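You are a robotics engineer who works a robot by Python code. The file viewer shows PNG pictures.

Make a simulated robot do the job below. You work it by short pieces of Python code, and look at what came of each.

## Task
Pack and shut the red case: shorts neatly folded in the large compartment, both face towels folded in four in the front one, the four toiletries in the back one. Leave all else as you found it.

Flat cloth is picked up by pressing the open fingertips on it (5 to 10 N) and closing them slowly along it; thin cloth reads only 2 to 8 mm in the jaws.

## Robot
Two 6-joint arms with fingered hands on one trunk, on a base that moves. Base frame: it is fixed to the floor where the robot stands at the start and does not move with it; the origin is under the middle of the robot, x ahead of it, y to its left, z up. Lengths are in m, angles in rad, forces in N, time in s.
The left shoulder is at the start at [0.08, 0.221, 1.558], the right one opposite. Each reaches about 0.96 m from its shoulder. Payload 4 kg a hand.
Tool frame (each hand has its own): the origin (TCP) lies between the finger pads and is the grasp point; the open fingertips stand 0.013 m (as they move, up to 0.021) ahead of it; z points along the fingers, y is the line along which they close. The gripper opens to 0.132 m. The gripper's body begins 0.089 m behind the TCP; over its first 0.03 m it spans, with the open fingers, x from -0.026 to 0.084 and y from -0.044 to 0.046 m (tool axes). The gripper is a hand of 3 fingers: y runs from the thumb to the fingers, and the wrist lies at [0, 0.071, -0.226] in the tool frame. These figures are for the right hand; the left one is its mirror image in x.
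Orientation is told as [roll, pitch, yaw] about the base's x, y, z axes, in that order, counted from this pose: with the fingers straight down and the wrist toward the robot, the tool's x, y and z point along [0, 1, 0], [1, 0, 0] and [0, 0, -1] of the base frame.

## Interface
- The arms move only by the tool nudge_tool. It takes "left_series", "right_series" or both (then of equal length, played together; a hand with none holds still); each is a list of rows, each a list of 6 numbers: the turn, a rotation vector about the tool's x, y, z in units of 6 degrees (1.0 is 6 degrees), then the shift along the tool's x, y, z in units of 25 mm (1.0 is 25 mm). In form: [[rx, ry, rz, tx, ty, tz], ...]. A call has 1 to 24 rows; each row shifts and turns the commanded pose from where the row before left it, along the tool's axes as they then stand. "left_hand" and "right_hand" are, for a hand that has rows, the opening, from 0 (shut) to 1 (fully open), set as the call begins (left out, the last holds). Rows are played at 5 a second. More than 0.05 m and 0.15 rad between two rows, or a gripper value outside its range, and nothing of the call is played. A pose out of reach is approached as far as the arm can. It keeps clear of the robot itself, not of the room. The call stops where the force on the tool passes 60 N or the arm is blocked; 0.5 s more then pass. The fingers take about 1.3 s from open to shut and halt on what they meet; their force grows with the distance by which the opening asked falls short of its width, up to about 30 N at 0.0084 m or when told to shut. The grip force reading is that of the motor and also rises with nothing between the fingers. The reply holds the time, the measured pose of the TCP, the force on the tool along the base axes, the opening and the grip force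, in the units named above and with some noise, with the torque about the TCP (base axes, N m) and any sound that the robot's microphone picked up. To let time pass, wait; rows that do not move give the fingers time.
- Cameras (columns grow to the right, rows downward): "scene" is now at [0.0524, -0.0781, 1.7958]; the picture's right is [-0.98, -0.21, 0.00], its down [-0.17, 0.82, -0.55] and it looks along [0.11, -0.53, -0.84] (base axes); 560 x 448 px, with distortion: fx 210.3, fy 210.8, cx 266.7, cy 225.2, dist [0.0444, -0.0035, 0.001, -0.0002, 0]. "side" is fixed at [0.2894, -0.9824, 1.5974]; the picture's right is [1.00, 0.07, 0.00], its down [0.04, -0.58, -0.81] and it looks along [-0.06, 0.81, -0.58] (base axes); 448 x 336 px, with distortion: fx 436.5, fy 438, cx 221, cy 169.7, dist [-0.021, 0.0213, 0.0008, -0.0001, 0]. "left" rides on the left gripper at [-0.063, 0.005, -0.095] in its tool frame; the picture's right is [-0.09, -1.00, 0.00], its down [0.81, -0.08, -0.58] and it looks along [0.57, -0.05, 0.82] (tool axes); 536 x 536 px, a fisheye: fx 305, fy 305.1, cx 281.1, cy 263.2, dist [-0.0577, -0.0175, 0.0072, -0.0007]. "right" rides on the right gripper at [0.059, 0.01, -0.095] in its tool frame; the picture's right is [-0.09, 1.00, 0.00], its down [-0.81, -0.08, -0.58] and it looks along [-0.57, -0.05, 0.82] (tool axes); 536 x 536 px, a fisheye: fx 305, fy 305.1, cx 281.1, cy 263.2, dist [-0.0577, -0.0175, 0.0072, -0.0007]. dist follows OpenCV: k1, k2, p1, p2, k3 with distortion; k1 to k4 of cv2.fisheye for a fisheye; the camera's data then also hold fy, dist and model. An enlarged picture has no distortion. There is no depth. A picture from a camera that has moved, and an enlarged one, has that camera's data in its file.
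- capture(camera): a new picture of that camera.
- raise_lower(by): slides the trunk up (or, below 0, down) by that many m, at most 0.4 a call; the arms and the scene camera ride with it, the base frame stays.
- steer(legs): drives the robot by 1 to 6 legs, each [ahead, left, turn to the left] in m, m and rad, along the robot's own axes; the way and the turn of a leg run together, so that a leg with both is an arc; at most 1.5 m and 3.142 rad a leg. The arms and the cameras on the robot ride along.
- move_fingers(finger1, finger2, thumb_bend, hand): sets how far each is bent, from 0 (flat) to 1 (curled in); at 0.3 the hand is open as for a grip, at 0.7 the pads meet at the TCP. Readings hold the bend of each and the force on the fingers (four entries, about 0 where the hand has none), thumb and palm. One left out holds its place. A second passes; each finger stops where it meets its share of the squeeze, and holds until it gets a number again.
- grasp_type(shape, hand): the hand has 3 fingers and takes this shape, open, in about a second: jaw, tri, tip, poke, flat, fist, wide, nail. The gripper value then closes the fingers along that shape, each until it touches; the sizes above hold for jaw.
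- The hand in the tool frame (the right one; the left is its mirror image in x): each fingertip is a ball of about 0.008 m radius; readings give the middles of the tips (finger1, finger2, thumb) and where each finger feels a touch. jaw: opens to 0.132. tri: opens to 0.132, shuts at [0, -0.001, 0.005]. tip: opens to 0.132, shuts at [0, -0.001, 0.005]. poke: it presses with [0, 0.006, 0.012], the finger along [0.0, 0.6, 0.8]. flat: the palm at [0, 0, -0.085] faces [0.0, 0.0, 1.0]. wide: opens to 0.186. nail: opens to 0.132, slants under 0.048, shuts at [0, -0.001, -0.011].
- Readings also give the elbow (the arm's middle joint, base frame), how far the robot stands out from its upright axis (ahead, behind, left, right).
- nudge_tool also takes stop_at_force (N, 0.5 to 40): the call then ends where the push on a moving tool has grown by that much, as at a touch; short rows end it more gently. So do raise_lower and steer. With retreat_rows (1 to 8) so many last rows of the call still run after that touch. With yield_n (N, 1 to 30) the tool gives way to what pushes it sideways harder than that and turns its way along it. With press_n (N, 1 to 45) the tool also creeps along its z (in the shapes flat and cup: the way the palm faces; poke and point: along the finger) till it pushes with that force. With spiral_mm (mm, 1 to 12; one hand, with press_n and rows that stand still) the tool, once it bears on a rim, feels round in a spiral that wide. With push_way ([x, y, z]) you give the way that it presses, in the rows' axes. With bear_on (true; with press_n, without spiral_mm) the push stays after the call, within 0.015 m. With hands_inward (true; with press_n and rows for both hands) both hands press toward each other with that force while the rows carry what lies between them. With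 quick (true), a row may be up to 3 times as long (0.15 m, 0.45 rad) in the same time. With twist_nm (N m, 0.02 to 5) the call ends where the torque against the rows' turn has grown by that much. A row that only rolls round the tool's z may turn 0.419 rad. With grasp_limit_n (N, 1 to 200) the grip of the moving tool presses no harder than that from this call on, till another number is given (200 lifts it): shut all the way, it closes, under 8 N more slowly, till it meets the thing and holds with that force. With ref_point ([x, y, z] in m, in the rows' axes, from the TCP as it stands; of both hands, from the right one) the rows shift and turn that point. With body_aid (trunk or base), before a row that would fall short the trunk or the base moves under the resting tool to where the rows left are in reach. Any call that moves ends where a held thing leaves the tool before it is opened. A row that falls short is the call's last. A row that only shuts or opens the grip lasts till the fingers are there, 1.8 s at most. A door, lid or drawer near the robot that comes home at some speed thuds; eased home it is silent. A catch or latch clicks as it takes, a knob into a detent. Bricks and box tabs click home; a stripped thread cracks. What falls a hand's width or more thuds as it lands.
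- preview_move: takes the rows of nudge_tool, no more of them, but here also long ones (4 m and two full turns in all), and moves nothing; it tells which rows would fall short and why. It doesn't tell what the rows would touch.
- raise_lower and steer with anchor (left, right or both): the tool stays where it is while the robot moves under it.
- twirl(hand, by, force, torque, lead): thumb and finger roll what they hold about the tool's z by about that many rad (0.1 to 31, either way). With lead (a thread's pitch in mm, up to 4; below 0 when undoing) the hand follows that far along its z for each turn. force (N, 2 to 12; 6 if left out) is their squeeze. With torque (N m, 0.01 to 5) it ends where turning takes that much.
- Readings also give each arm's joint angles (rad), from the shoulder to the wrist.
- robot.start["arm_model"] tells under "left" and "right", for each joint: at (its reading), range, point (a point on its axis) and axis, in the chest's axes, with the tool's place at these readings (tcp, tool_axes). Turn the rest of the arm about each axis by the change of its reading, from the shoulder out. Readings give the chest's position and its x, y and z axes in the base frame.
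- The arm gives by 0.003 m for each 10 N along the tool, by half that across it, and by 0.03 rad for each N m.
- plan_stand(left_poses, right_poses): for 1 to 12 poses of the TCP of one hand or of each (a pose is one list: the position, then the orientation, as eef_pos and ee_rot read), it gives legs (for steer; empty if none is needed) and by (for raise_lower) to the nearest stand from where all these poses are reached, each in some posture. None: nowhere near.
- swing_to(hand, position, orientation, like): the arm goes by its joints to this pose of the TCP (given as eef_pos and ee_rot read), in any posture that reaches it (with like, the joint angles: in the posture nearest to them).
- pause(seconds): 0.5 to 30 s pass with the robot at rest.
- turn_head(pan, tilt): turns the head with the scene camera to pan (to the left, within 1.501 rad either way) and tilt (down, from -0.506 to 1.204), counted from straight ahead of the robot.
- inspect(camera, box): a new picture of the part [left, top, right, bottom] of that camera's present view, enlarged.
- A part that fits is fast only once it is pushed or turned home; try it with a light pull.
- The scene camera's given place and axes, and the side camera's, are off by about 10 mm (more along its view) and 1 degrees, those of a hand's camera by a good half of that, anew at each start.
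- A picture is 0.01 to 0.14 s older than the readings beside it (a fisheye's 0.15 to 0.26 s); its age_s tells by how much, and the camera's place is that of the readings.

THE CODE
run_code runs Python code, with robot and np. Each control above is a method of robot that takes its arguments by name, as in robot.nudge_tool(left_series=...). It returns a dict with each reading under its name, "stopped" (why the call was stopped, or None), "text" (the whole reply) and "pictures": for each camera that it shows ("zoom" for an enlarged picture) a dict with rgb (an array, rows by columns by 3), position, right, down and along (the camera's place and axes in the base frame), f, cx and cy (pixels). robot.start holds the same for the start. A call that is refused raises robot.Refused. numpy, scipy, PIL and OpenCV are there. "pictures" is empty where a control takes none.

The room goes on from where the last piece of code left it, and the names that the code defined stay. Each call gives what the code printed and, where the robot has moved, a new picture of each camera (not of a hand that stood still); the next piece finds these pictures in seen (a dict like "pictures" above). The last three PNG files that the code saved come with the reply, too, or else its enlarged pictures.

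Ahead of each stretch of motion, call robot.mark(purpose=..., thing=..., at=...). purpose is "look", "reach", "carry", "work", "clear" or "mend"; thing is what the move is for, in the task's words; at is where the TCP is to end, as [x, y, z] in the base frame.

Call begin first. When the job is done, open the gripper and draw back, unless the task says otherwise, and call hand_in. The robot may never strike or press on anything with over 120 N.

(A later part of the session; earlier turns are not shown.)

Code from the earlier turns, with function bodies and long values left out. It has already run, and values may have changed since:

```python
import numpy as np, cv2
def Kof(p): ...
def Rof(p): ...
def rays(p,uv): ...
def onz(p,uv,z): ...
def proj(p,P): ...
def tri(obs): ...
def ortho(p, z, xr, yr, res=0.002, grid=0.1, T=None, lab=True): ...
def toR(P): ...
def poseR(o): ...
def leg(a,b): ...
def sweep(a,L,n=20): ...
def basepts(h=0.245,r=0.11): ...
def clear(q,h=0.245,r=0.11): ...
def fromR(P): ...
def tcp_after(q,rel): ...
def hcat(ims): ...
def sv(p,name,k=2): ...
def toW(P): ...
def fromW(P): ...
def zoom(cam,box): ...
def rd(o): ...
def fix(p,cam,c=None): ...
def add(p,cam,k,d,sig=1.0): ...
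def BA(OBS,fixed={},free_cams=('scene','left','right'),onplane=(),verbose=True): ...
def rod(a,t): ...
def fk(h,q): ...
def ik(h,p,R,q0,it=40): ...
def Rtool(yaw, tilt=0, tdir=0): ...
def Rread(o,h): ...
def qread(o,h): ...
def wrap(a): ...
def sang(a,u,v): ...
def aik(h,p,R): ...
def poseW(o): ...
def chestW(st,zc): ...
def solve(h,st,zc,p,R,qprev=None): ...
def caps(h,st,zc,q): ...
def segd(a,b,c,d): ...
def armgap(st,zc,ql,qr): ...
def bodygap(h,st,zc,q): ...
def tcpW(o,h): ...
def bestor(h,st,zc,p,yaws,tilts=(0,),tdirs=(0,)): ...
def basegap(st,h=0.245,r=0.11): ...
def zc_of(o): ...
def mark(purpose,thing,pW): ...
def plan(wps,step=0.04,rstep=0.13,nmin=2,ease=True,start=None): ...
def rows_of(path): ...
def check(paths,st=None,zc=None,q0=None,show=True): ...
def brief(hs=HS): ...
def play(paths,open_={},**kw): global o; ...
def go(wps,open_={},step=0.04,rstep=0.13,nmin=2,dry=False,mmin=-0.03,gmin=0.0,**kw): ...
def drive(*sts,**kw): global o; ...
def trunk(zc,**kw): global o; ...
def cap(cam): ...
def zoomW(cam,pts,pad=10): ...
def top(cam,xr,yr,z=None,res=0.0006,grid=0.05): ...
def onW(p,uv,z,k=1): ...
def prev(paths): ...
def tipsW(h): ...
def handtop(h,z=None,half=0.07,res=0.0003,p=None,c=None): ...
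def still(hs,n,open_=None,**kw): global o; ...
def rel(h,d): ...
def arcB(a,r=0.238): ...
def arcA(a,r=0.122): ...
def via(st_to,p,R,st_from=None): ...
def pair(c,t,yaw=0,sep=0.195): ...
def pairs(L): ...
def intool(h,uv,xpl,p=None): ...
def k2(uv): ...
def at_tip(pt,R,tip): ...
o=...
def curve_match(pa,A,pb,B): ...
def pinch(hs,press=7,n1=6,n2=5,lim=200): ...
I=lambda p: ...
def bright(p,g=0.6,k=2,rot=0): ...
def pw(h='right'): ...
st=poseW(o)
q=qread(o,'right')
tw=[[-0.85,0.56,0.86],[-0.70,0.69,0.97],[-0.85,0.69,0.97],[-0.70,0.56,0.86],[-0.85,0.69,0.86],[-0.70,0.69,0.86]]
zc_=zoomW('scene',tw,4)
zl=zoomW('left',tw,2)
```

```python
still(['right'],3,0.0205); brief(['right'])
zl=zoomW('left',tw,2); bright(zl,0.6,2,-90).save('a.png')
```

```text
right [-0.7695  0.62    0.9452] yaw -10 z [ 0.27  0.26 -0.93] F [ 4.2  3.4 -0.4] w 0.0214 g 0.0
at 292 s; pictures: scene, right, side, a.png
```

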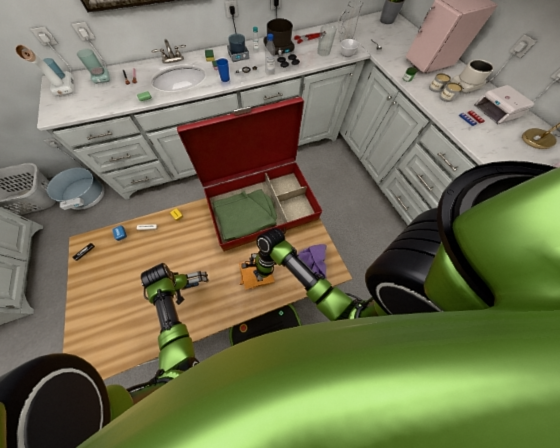

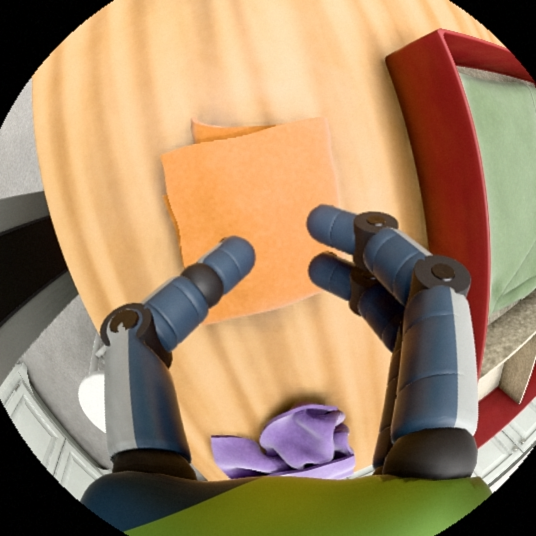

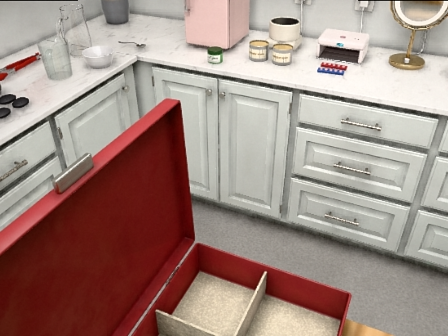

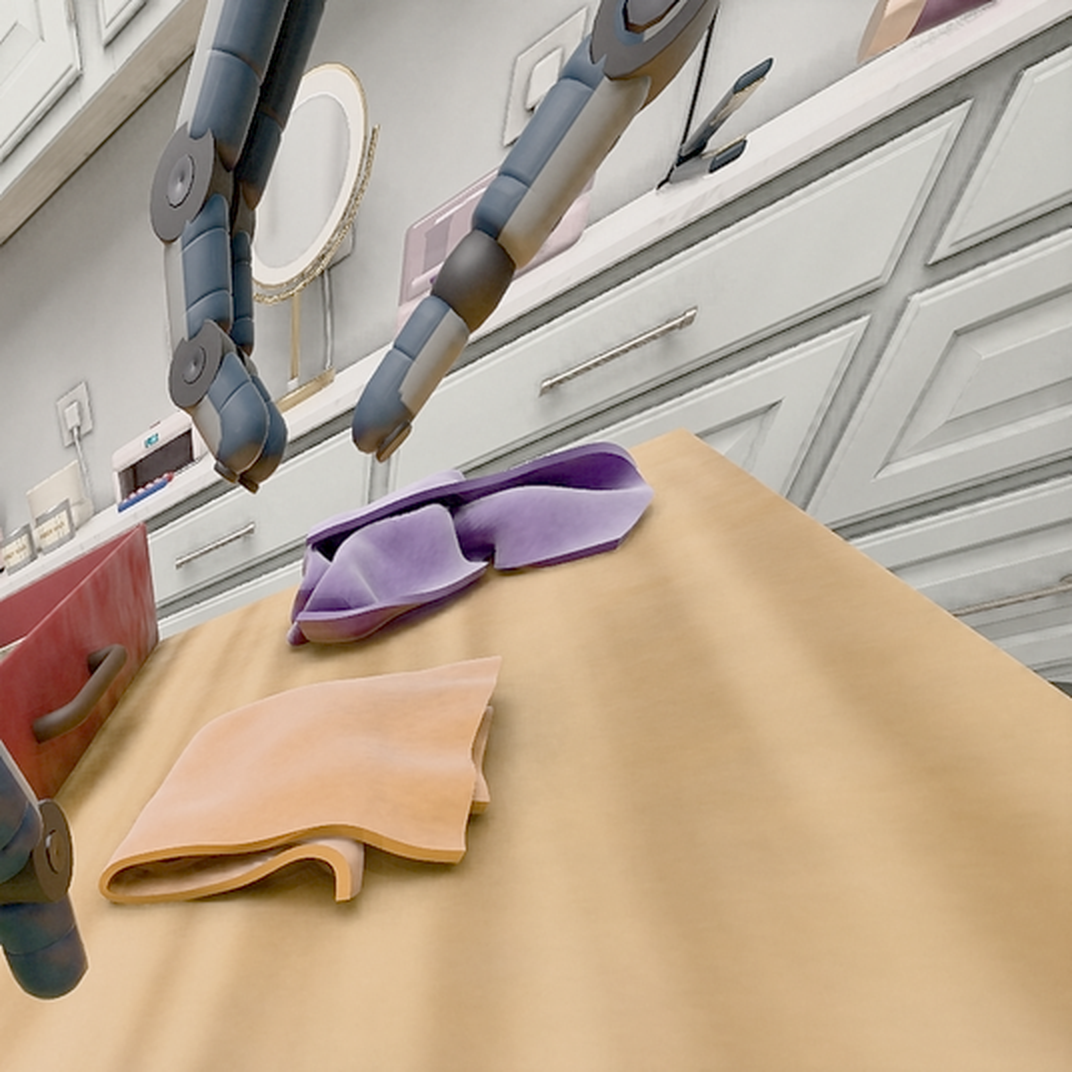

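```python
im,pr_=top('right',(-0.88,-0.66),(0.54,0.76),z=0.835,res=0.0003,grid=0.02)
im2,ps_=top('scene',(-0.88,-0.66),(0.54,0.76),z=0.835,res=0.0003,grid=0.02); hcat([im,im2]).save('a.png')
zl=fix(zoom('left',[125,45,215,135]),'left'); bright(zl,0.6,2,-90).save('b.png')
zr=fix(zoom('right',[140,100,260,220]),'right'); bright(zr,1.2,2).save('c.png')
print(toW(pr_['position']))
```

```text
[[-0.7823  0.6586  1.0576]]
at 292 s; pictures: a.png, b.png, c.png
```

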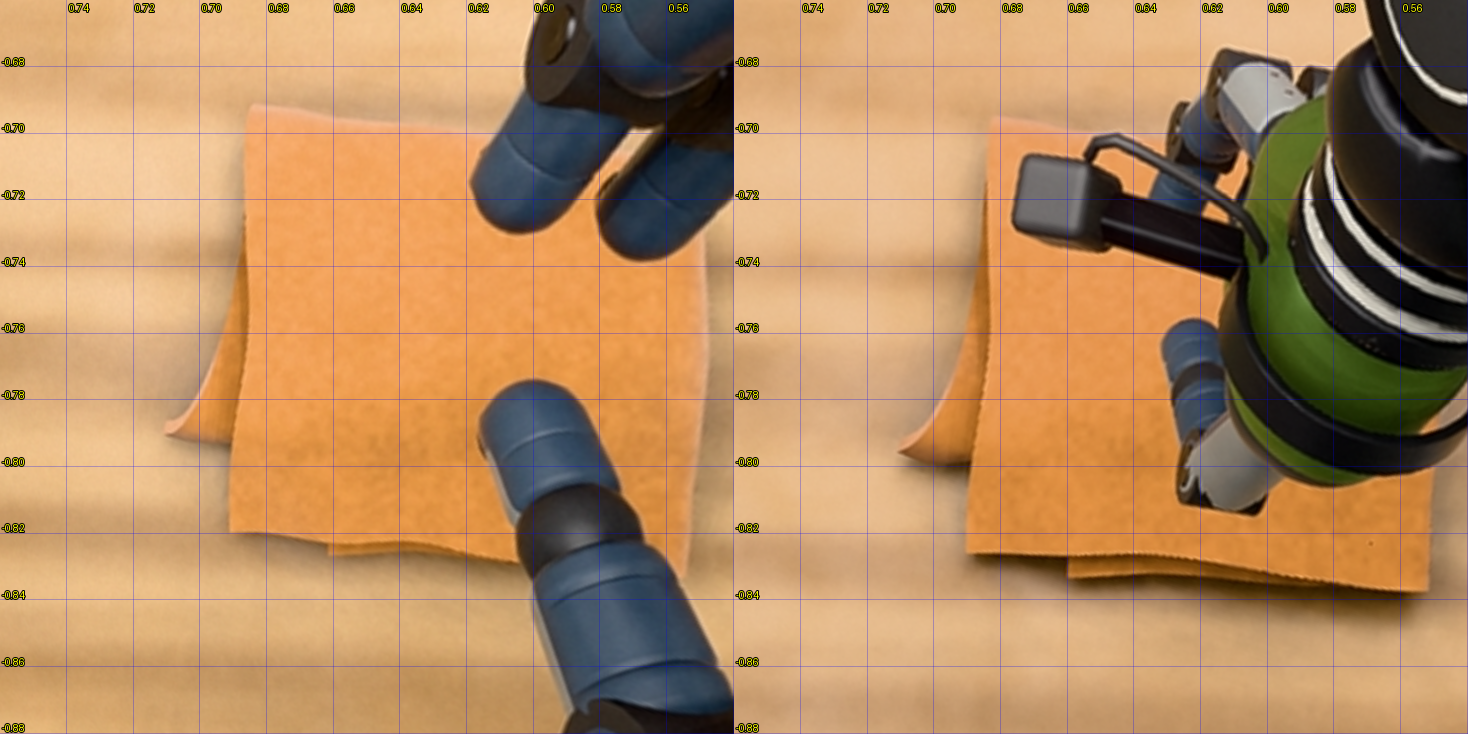

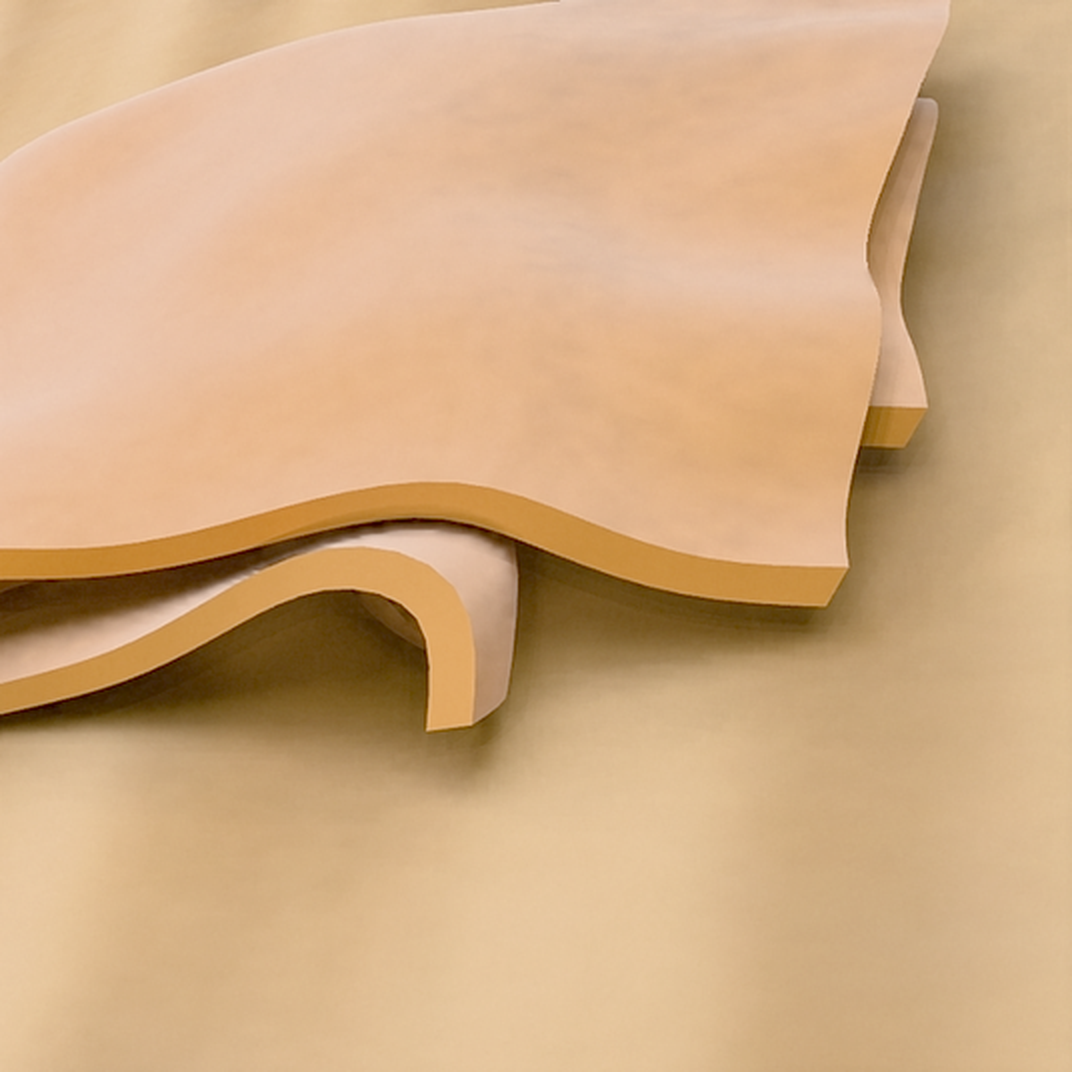

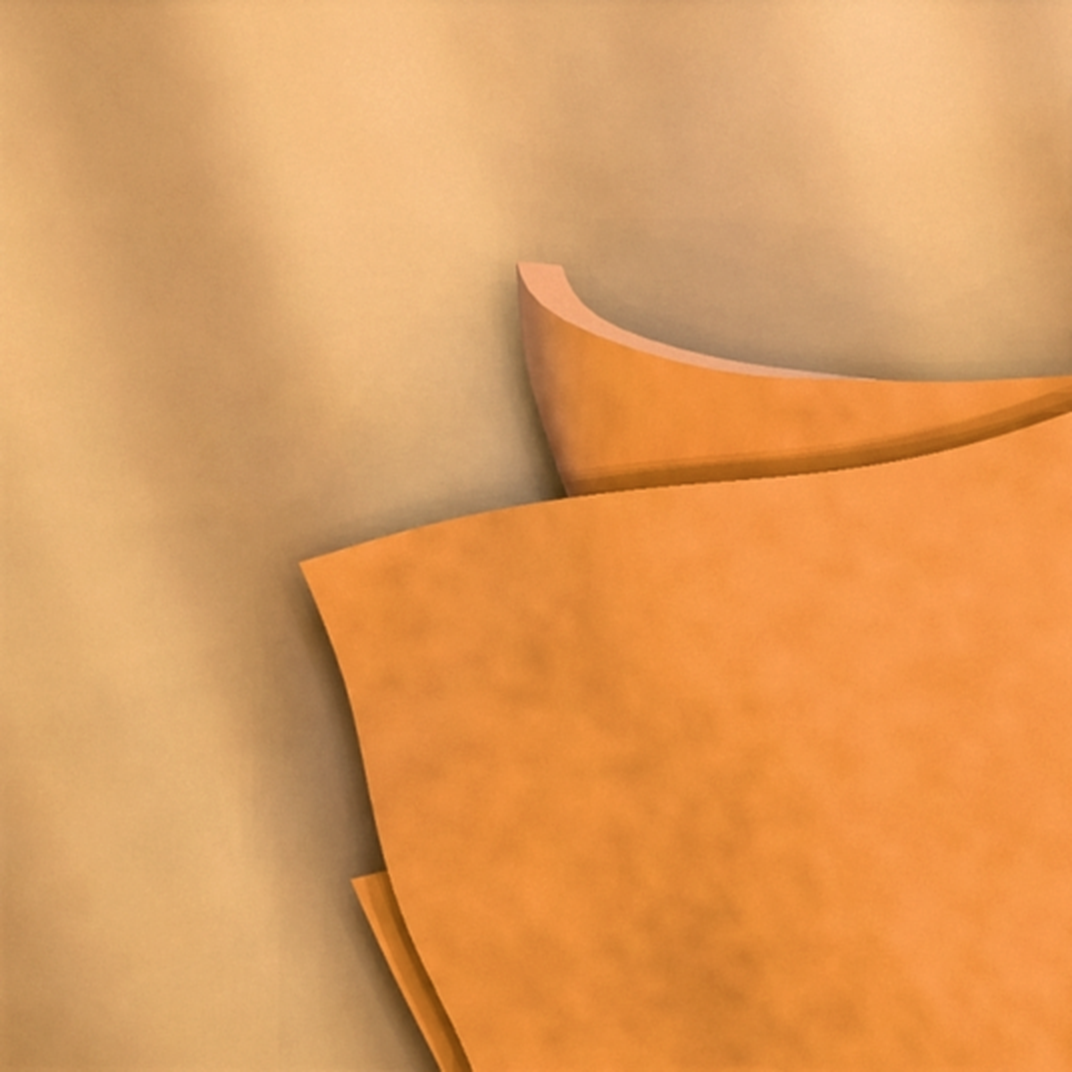

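```python
RE=Rtool(-6,10,-6); G=np.array([-0.818,0.612,0.848])
mark('mend','orange face towel',G)
go({'right':[(G+[0.003,0,0.035],RE),(G,RE)]},{'right':0.037},step=0.025)
handtop('right',z=0.83,half=0.06).save('b.png')
still(['right'],4,press_n=6,push_way=pw()); brief(['right'])
zl=fix(zoom('left',[110,30,220,140]),'left'); bright(zl,0.6,2,-90).save('a.png')
```

```text
rows 6 {'right': (np.float64(0.19), 0, np.float64(0.31))} armgap 0.166@5 body 0.063 jump 0.10 lowest link 1.03
right [-0.8182  0.6119  0.8482] yaw -6 z [ 0.17 -0.02 -0.98] F [4.6 2.7 1. ] w 0.0373 g 0.0
right [-0.8182  0.6124  0.845 ] yaw -6 z [ 0.17 -0.02 -0.98] F [3.6 2.5 2.6] w 0.0378 g 0.0
at 295 s; pictures: scene, right, side, b.png, a.png
```

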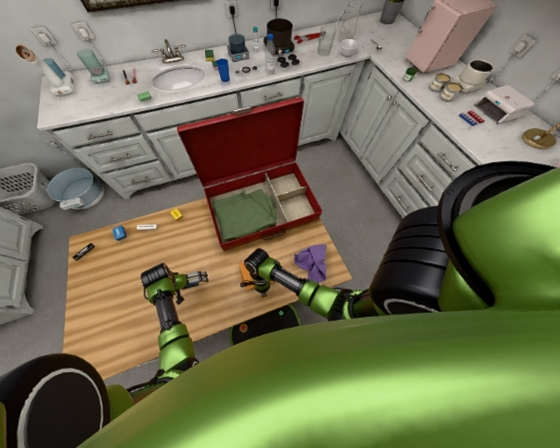

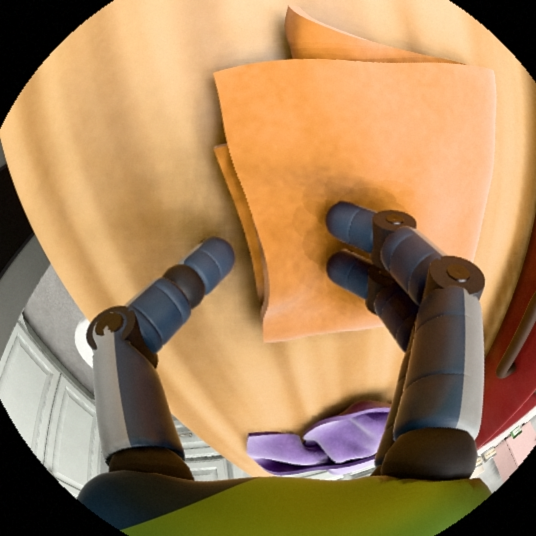

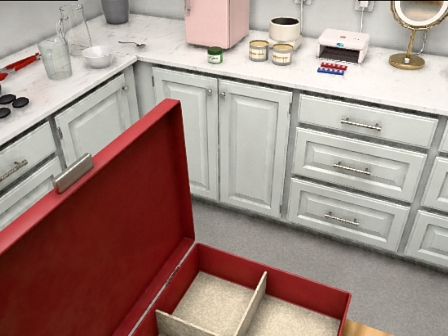

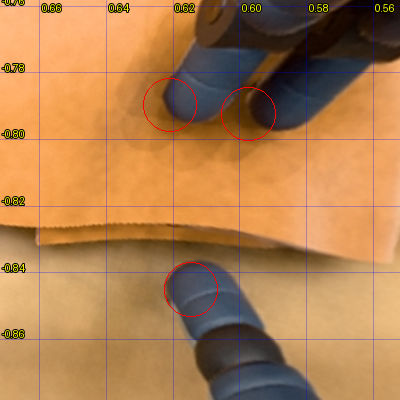

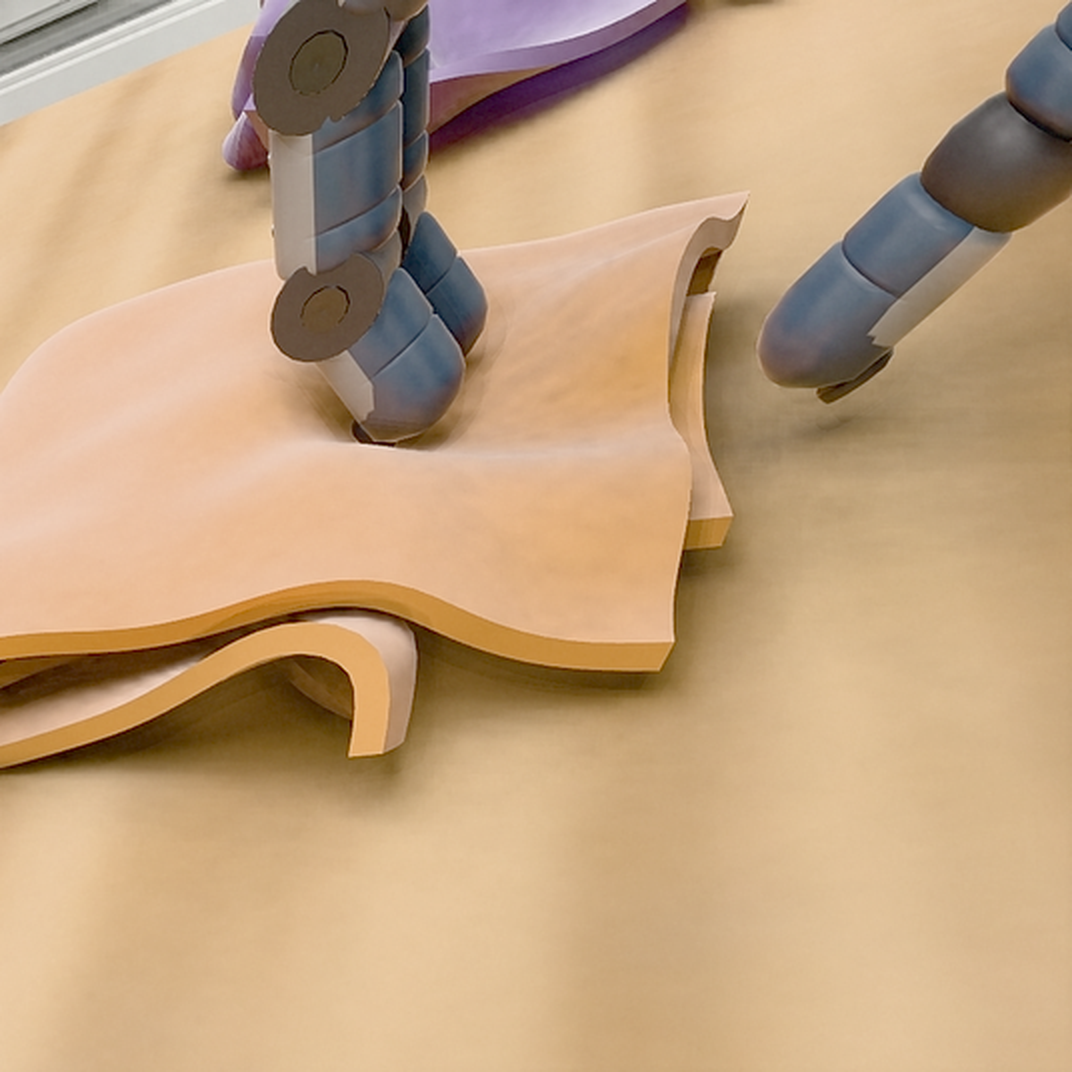

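```python
p,R=tcpW(o,'right'); tipf=p+R@np.array([0,0.027,0.005]); R2=Rtool(-6,16,-6); p2=tipf-R2@np.array([0,0.027,0.005])
go({'right':[(p2,R2)]},press_n=6,push_way=pw())
still(['right'],5,0.0,press_n=6,grasp_limit_n=7.5,push_way=pw()); brief(['right'])
still(['right'],2,0.0,grasp_limit_n=12); brief(['right'])
zl=fix(zoom('left',[110,30,220,140]),'left'); bright(zl,0.6,2,-90).save('a.png')
p,R=tcpW(o,'right')
go({'right':[(p+[0.015,0,0.05],Rtool(-10,16,-6))]},step=0.025)
zl=fix(zoom('left',[60,10,220,170]),'left'); bright(zl,0.6,2,-90).save('b.png')
```

```text
rows 3 {'right': (np.float64(0.34), 0, np.float64(0.42))} armgap 0.166@0 body 0.064 jump 0.06 lowest link 1.03
right [-0.8188  0.6124  0.8419] yaw -6 z [ 0.27 -0.03 -0.96] F [3.8 2.6 3.2] w 0.0374 g 0.0
right [-0.8178  0.6126  0.8418] yaw -6 z [ 0.28 -0.02 -0.96] F [5.4 2.8 5.9] w 0.0005 g 7.8
right [-0.8177  0.6127  0.8419] yaw -6 z [ 0.28 -0.02 -0.96] F [5.5 2.9 6. ] w 0.0005 g 11.4
rows 4 {'right': (np.float64(0.3), 3, np.float64(0.3))} armgap 0.169@0 body 0.067 jump 0.06 lowest link 1.04
right [-0.8029  0.6118  0.8898] yaw -10 z [ 0.27 -0.03 -0.96] F [3.4 3.2 0. ] w 0.0002 g 12.4
at 301 s; pictures: scene, right, side, a.png, b.png
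```

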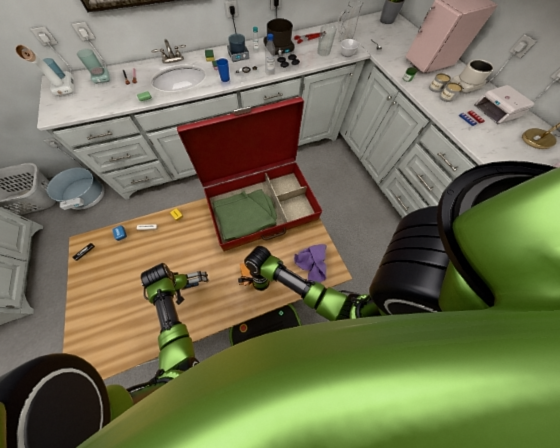

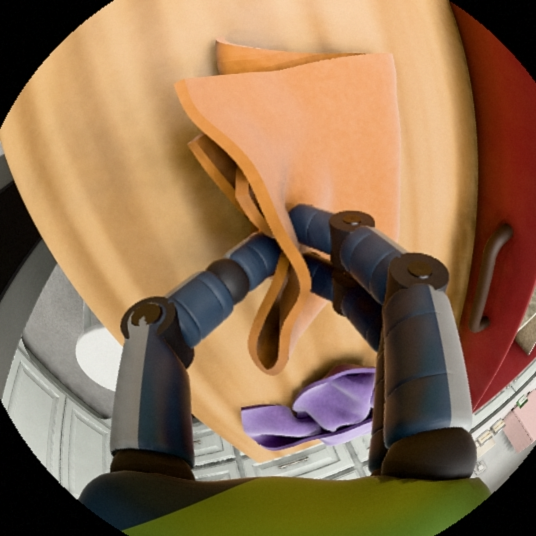

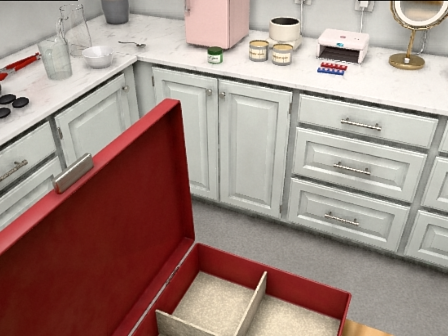

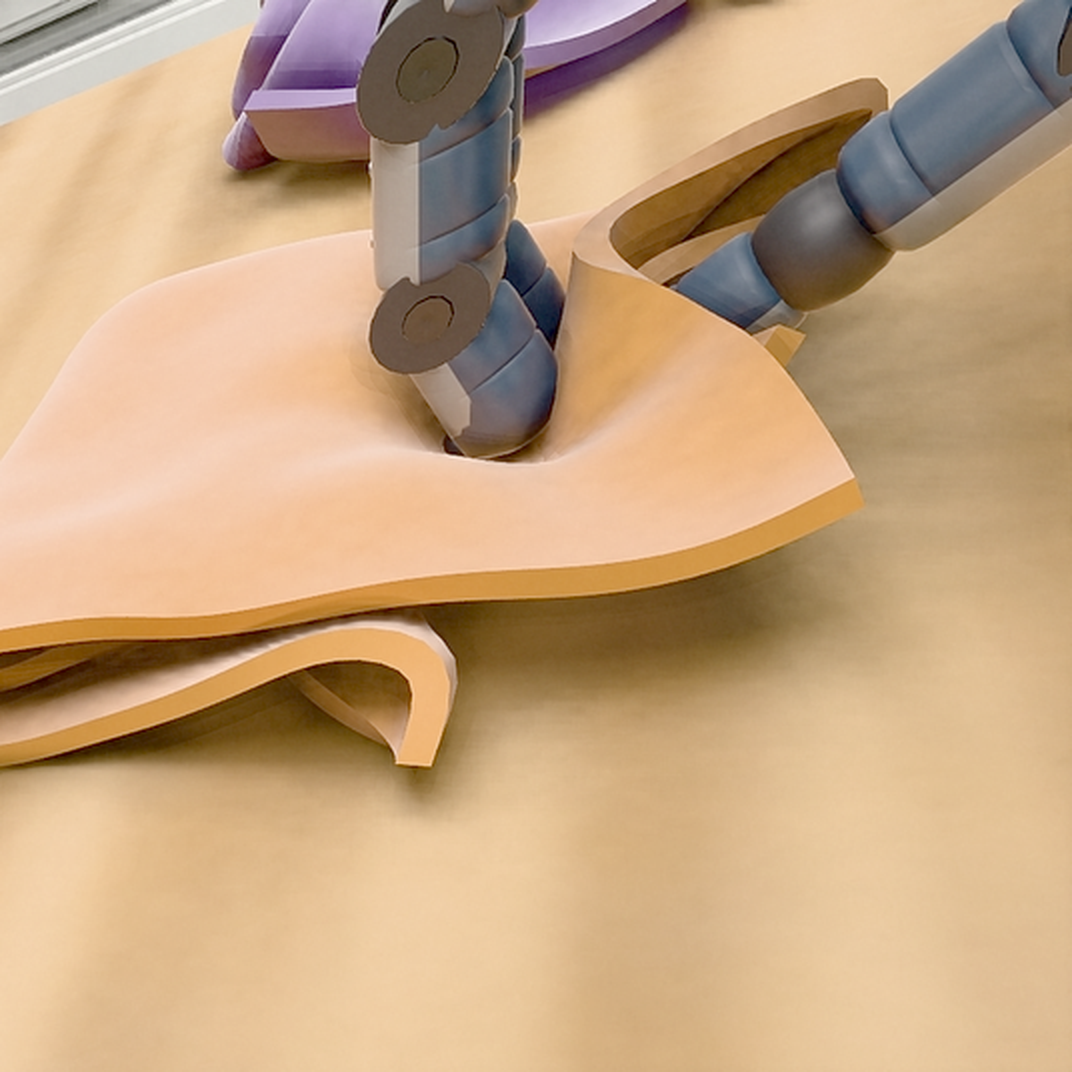

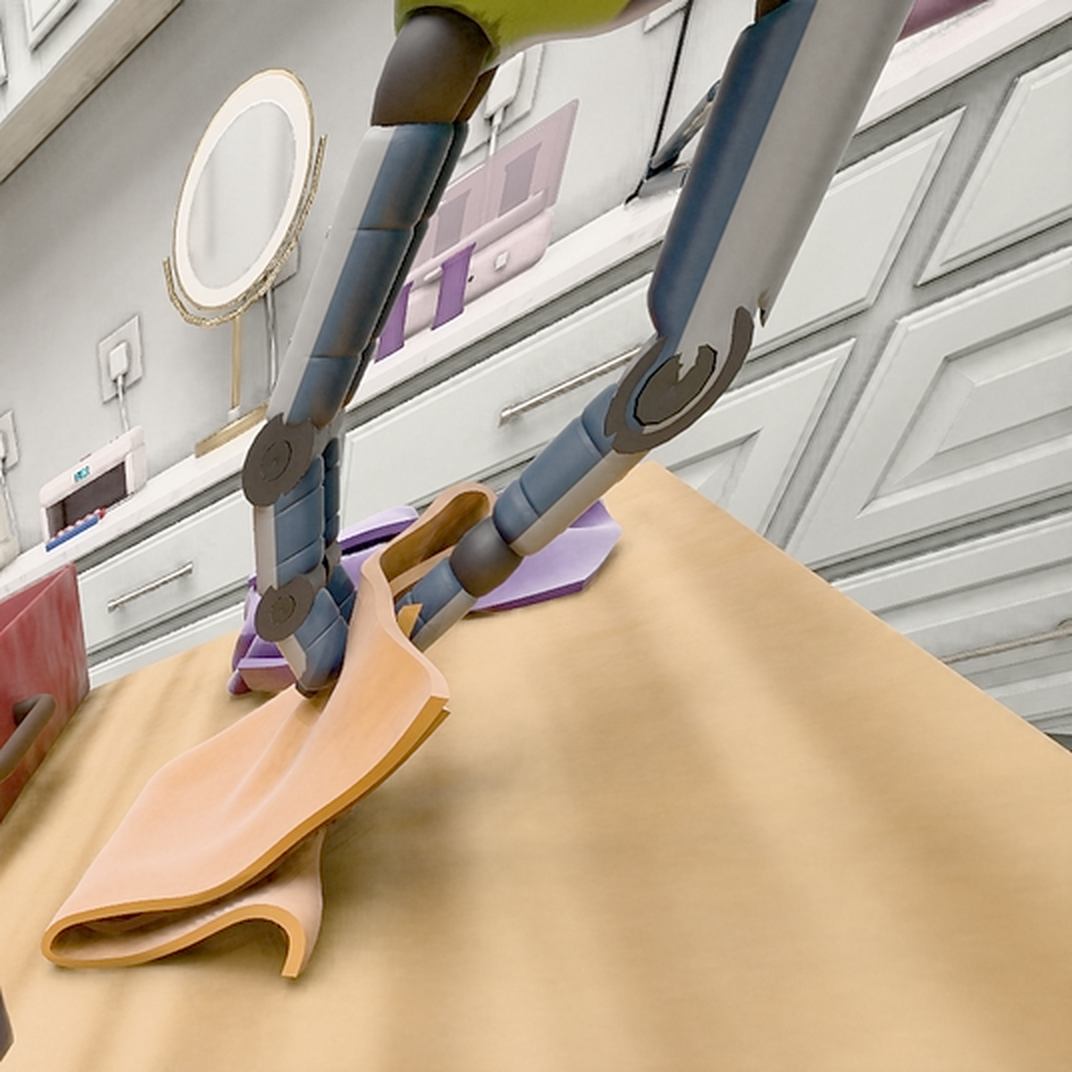

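```python
zr=fix(zoom('right',[160,100,340,280]),'right'); bright(zr,0.9,2).save('a.png')
zr=fix(zoom('right',[200,220,370,390]),'right'); bright(zr,0.9,2).save('b.png')
```

```text
at 301 s; pictures: a.png, b.png
```

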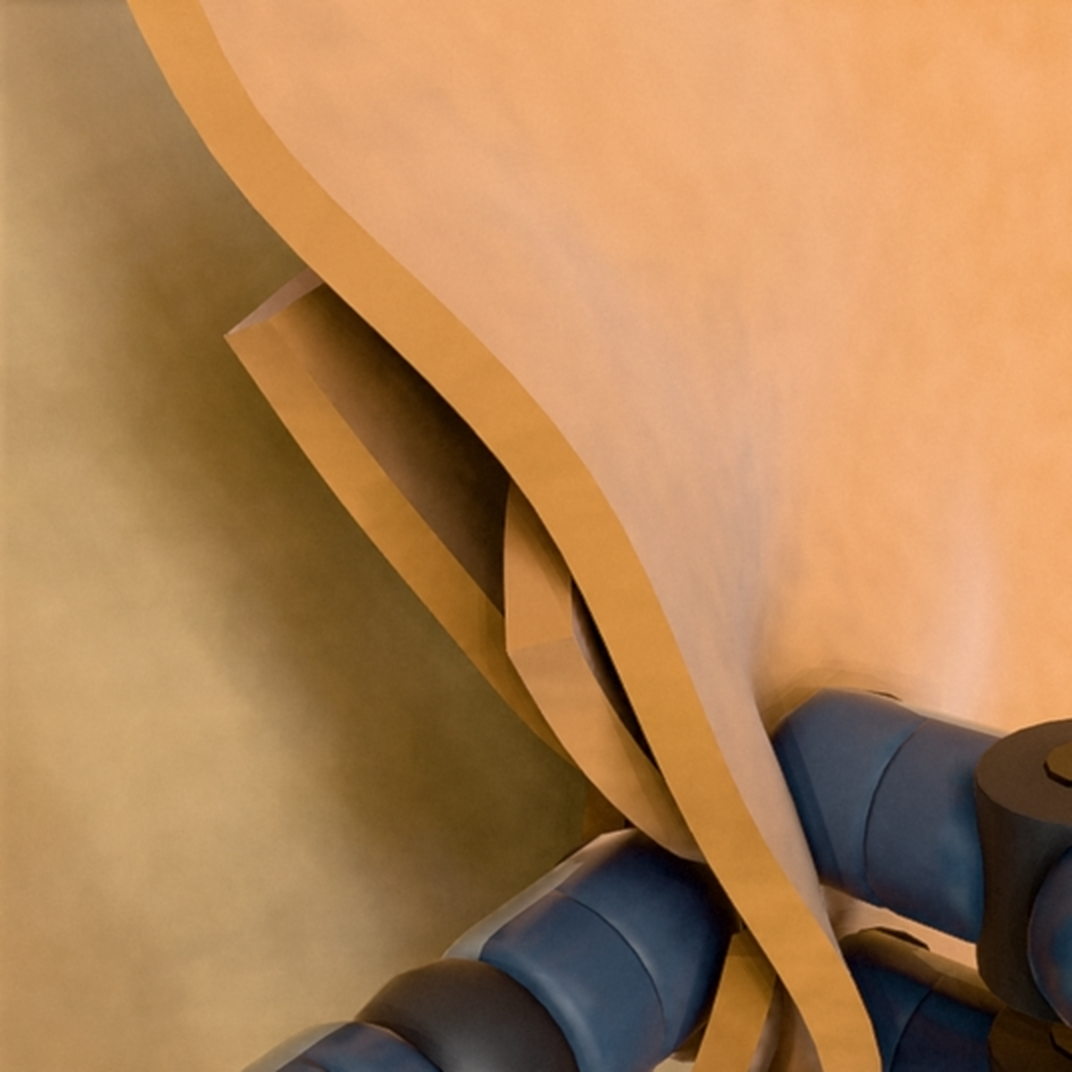

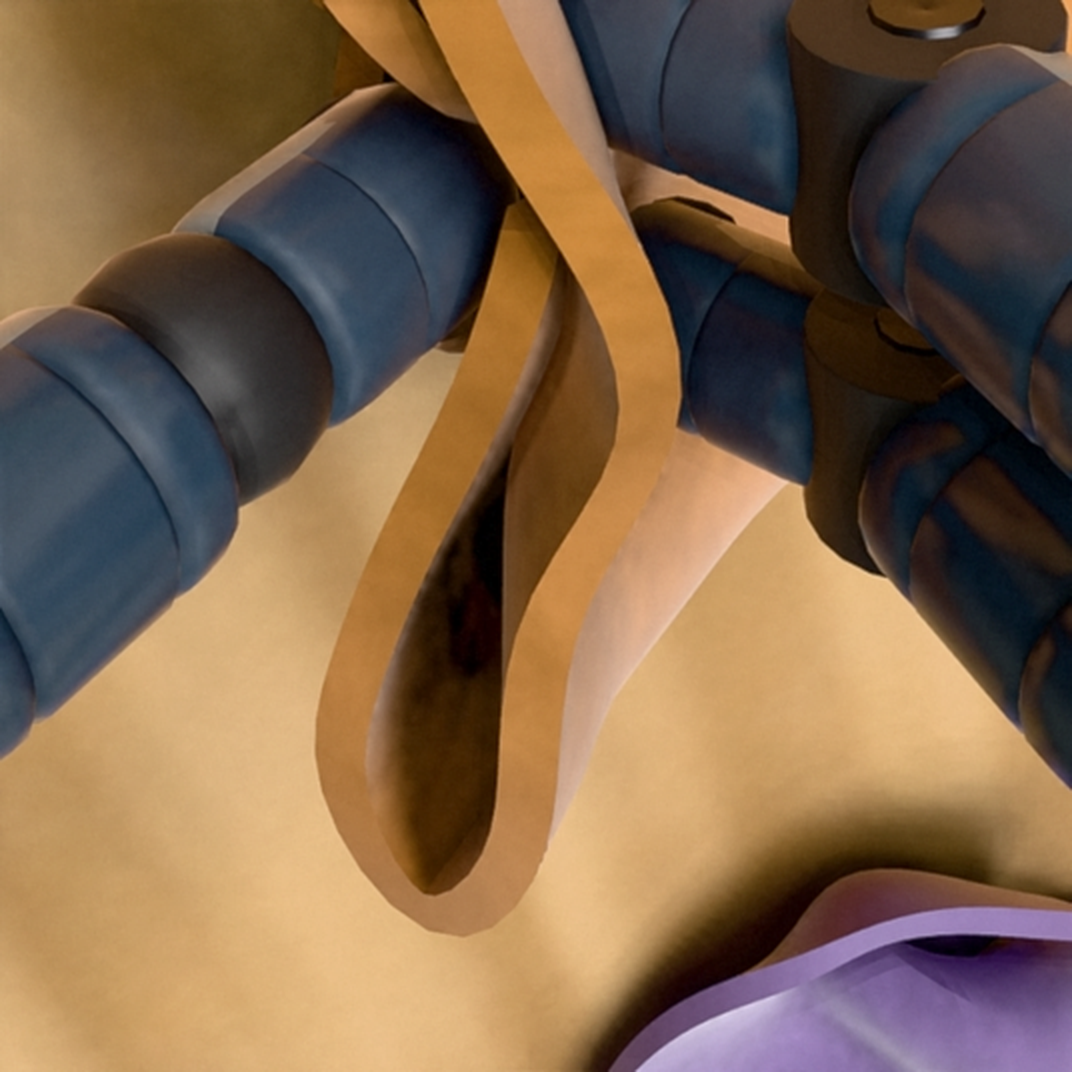

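```python
RL0=tcpW(o,'left')[1]
mark('mend','orange face towel',[-0.79,0.76,1.08])
wr=[((-0.765,0.625,0.97),Rtool(-25,20,0)),((-0.765,0.68,1.06),Rtool(-60,15,0)),((-0.79,0.76,1.08),Rtool(-90,8,-30))]
wl=[((-0.735,0.90,0.905),RL0),((-0.745,0.97,0.94),RL0),((-0.75,1.02,0.96),RL0)]
go({'right':wr,'left':wl},step=0.03)
tw=[[-0.88,0.72,0.83],[-0.70,0.80,1.10],[-0.88,0.80,1.10],[-0.70,0.72,0.83],[-0.88,0.80,0.83],[-0.70,0.80,0.83]]
zl=zoomW('left',tw,2); bright(zl,0.7,2,-90).save('a.png')
zc_=zoomW('scene',tw,4); sv(zc_,'b.png',1.5)
```

```text
rows 14 {'right': (np.float64(0.26), 2, np.float64(0.5)), 'left': (np.float64(0.43), 13, np.float64(0.43))} armgap 0.119@13 body 0.053 jump 0.18 lowest link 1.06
right [-0.7908  0.7616  1.0799] yaw -90 z [ 0.12 -0.07 -0.99] F [0.9 1.5 0.2] w 0.0 g 11.4
left [-0.7505  1.0203  0.9599] yaw -90 z [-0.   -0.62 -0.79] F [-1.6 -4.6  0.7] w 0.0512 g 0.1
at 305 s; pictures: scene, right, left, side, a.png, b.png
```

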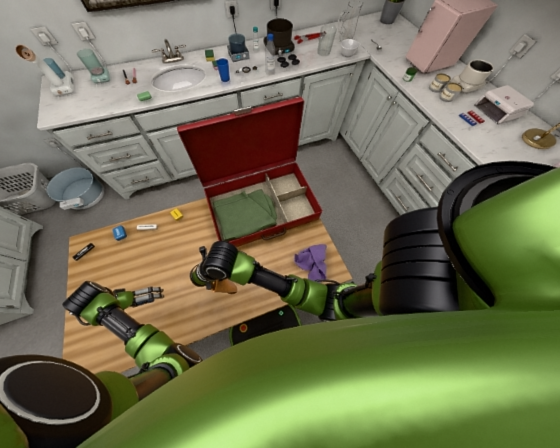

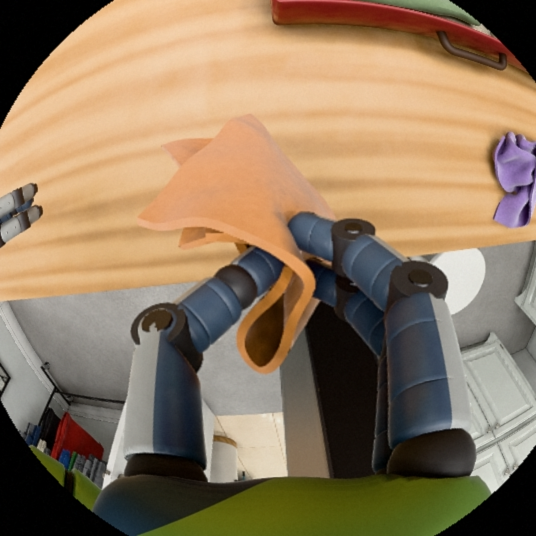

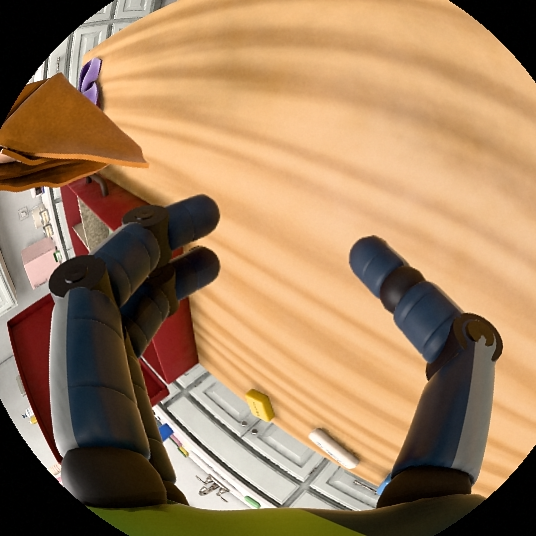

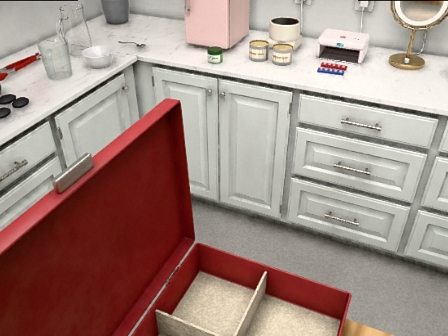

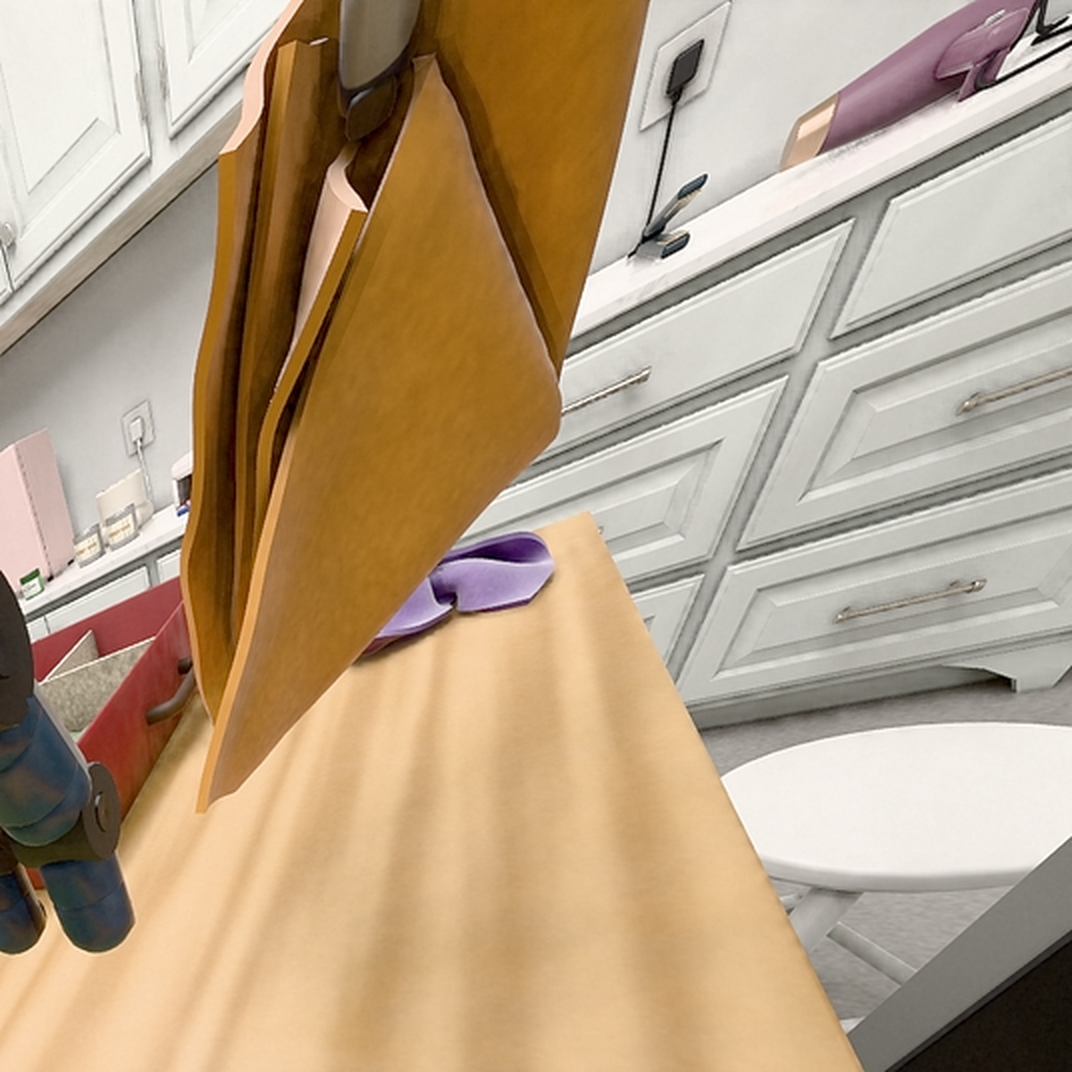

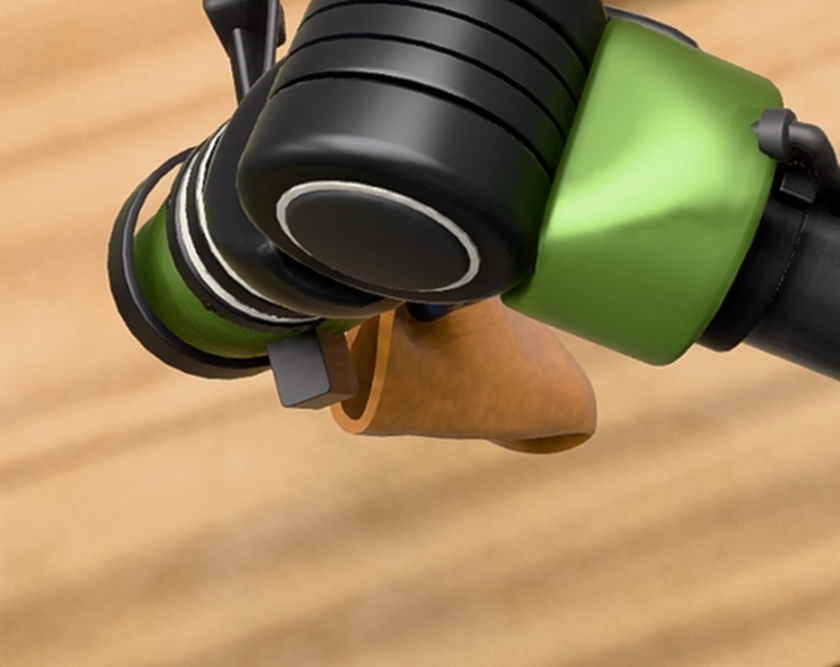

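```python
zl=fix(zoom('left',[0,90,90,200]),'left'); bright(zl,0.55,2,-90).save('a.png')
zr=fix(zoom('right',[160,170,320,330]),'right'); bright(zr,0.8,2).save('b.png')
print(toW(zl['position']),toW(zr['position']))
```

```text
[[-0.8112  1.0714  1.0377]] [[-0.7323  0.7643  1.1867]]
at 305 s; pictures: a.png, b.png
```

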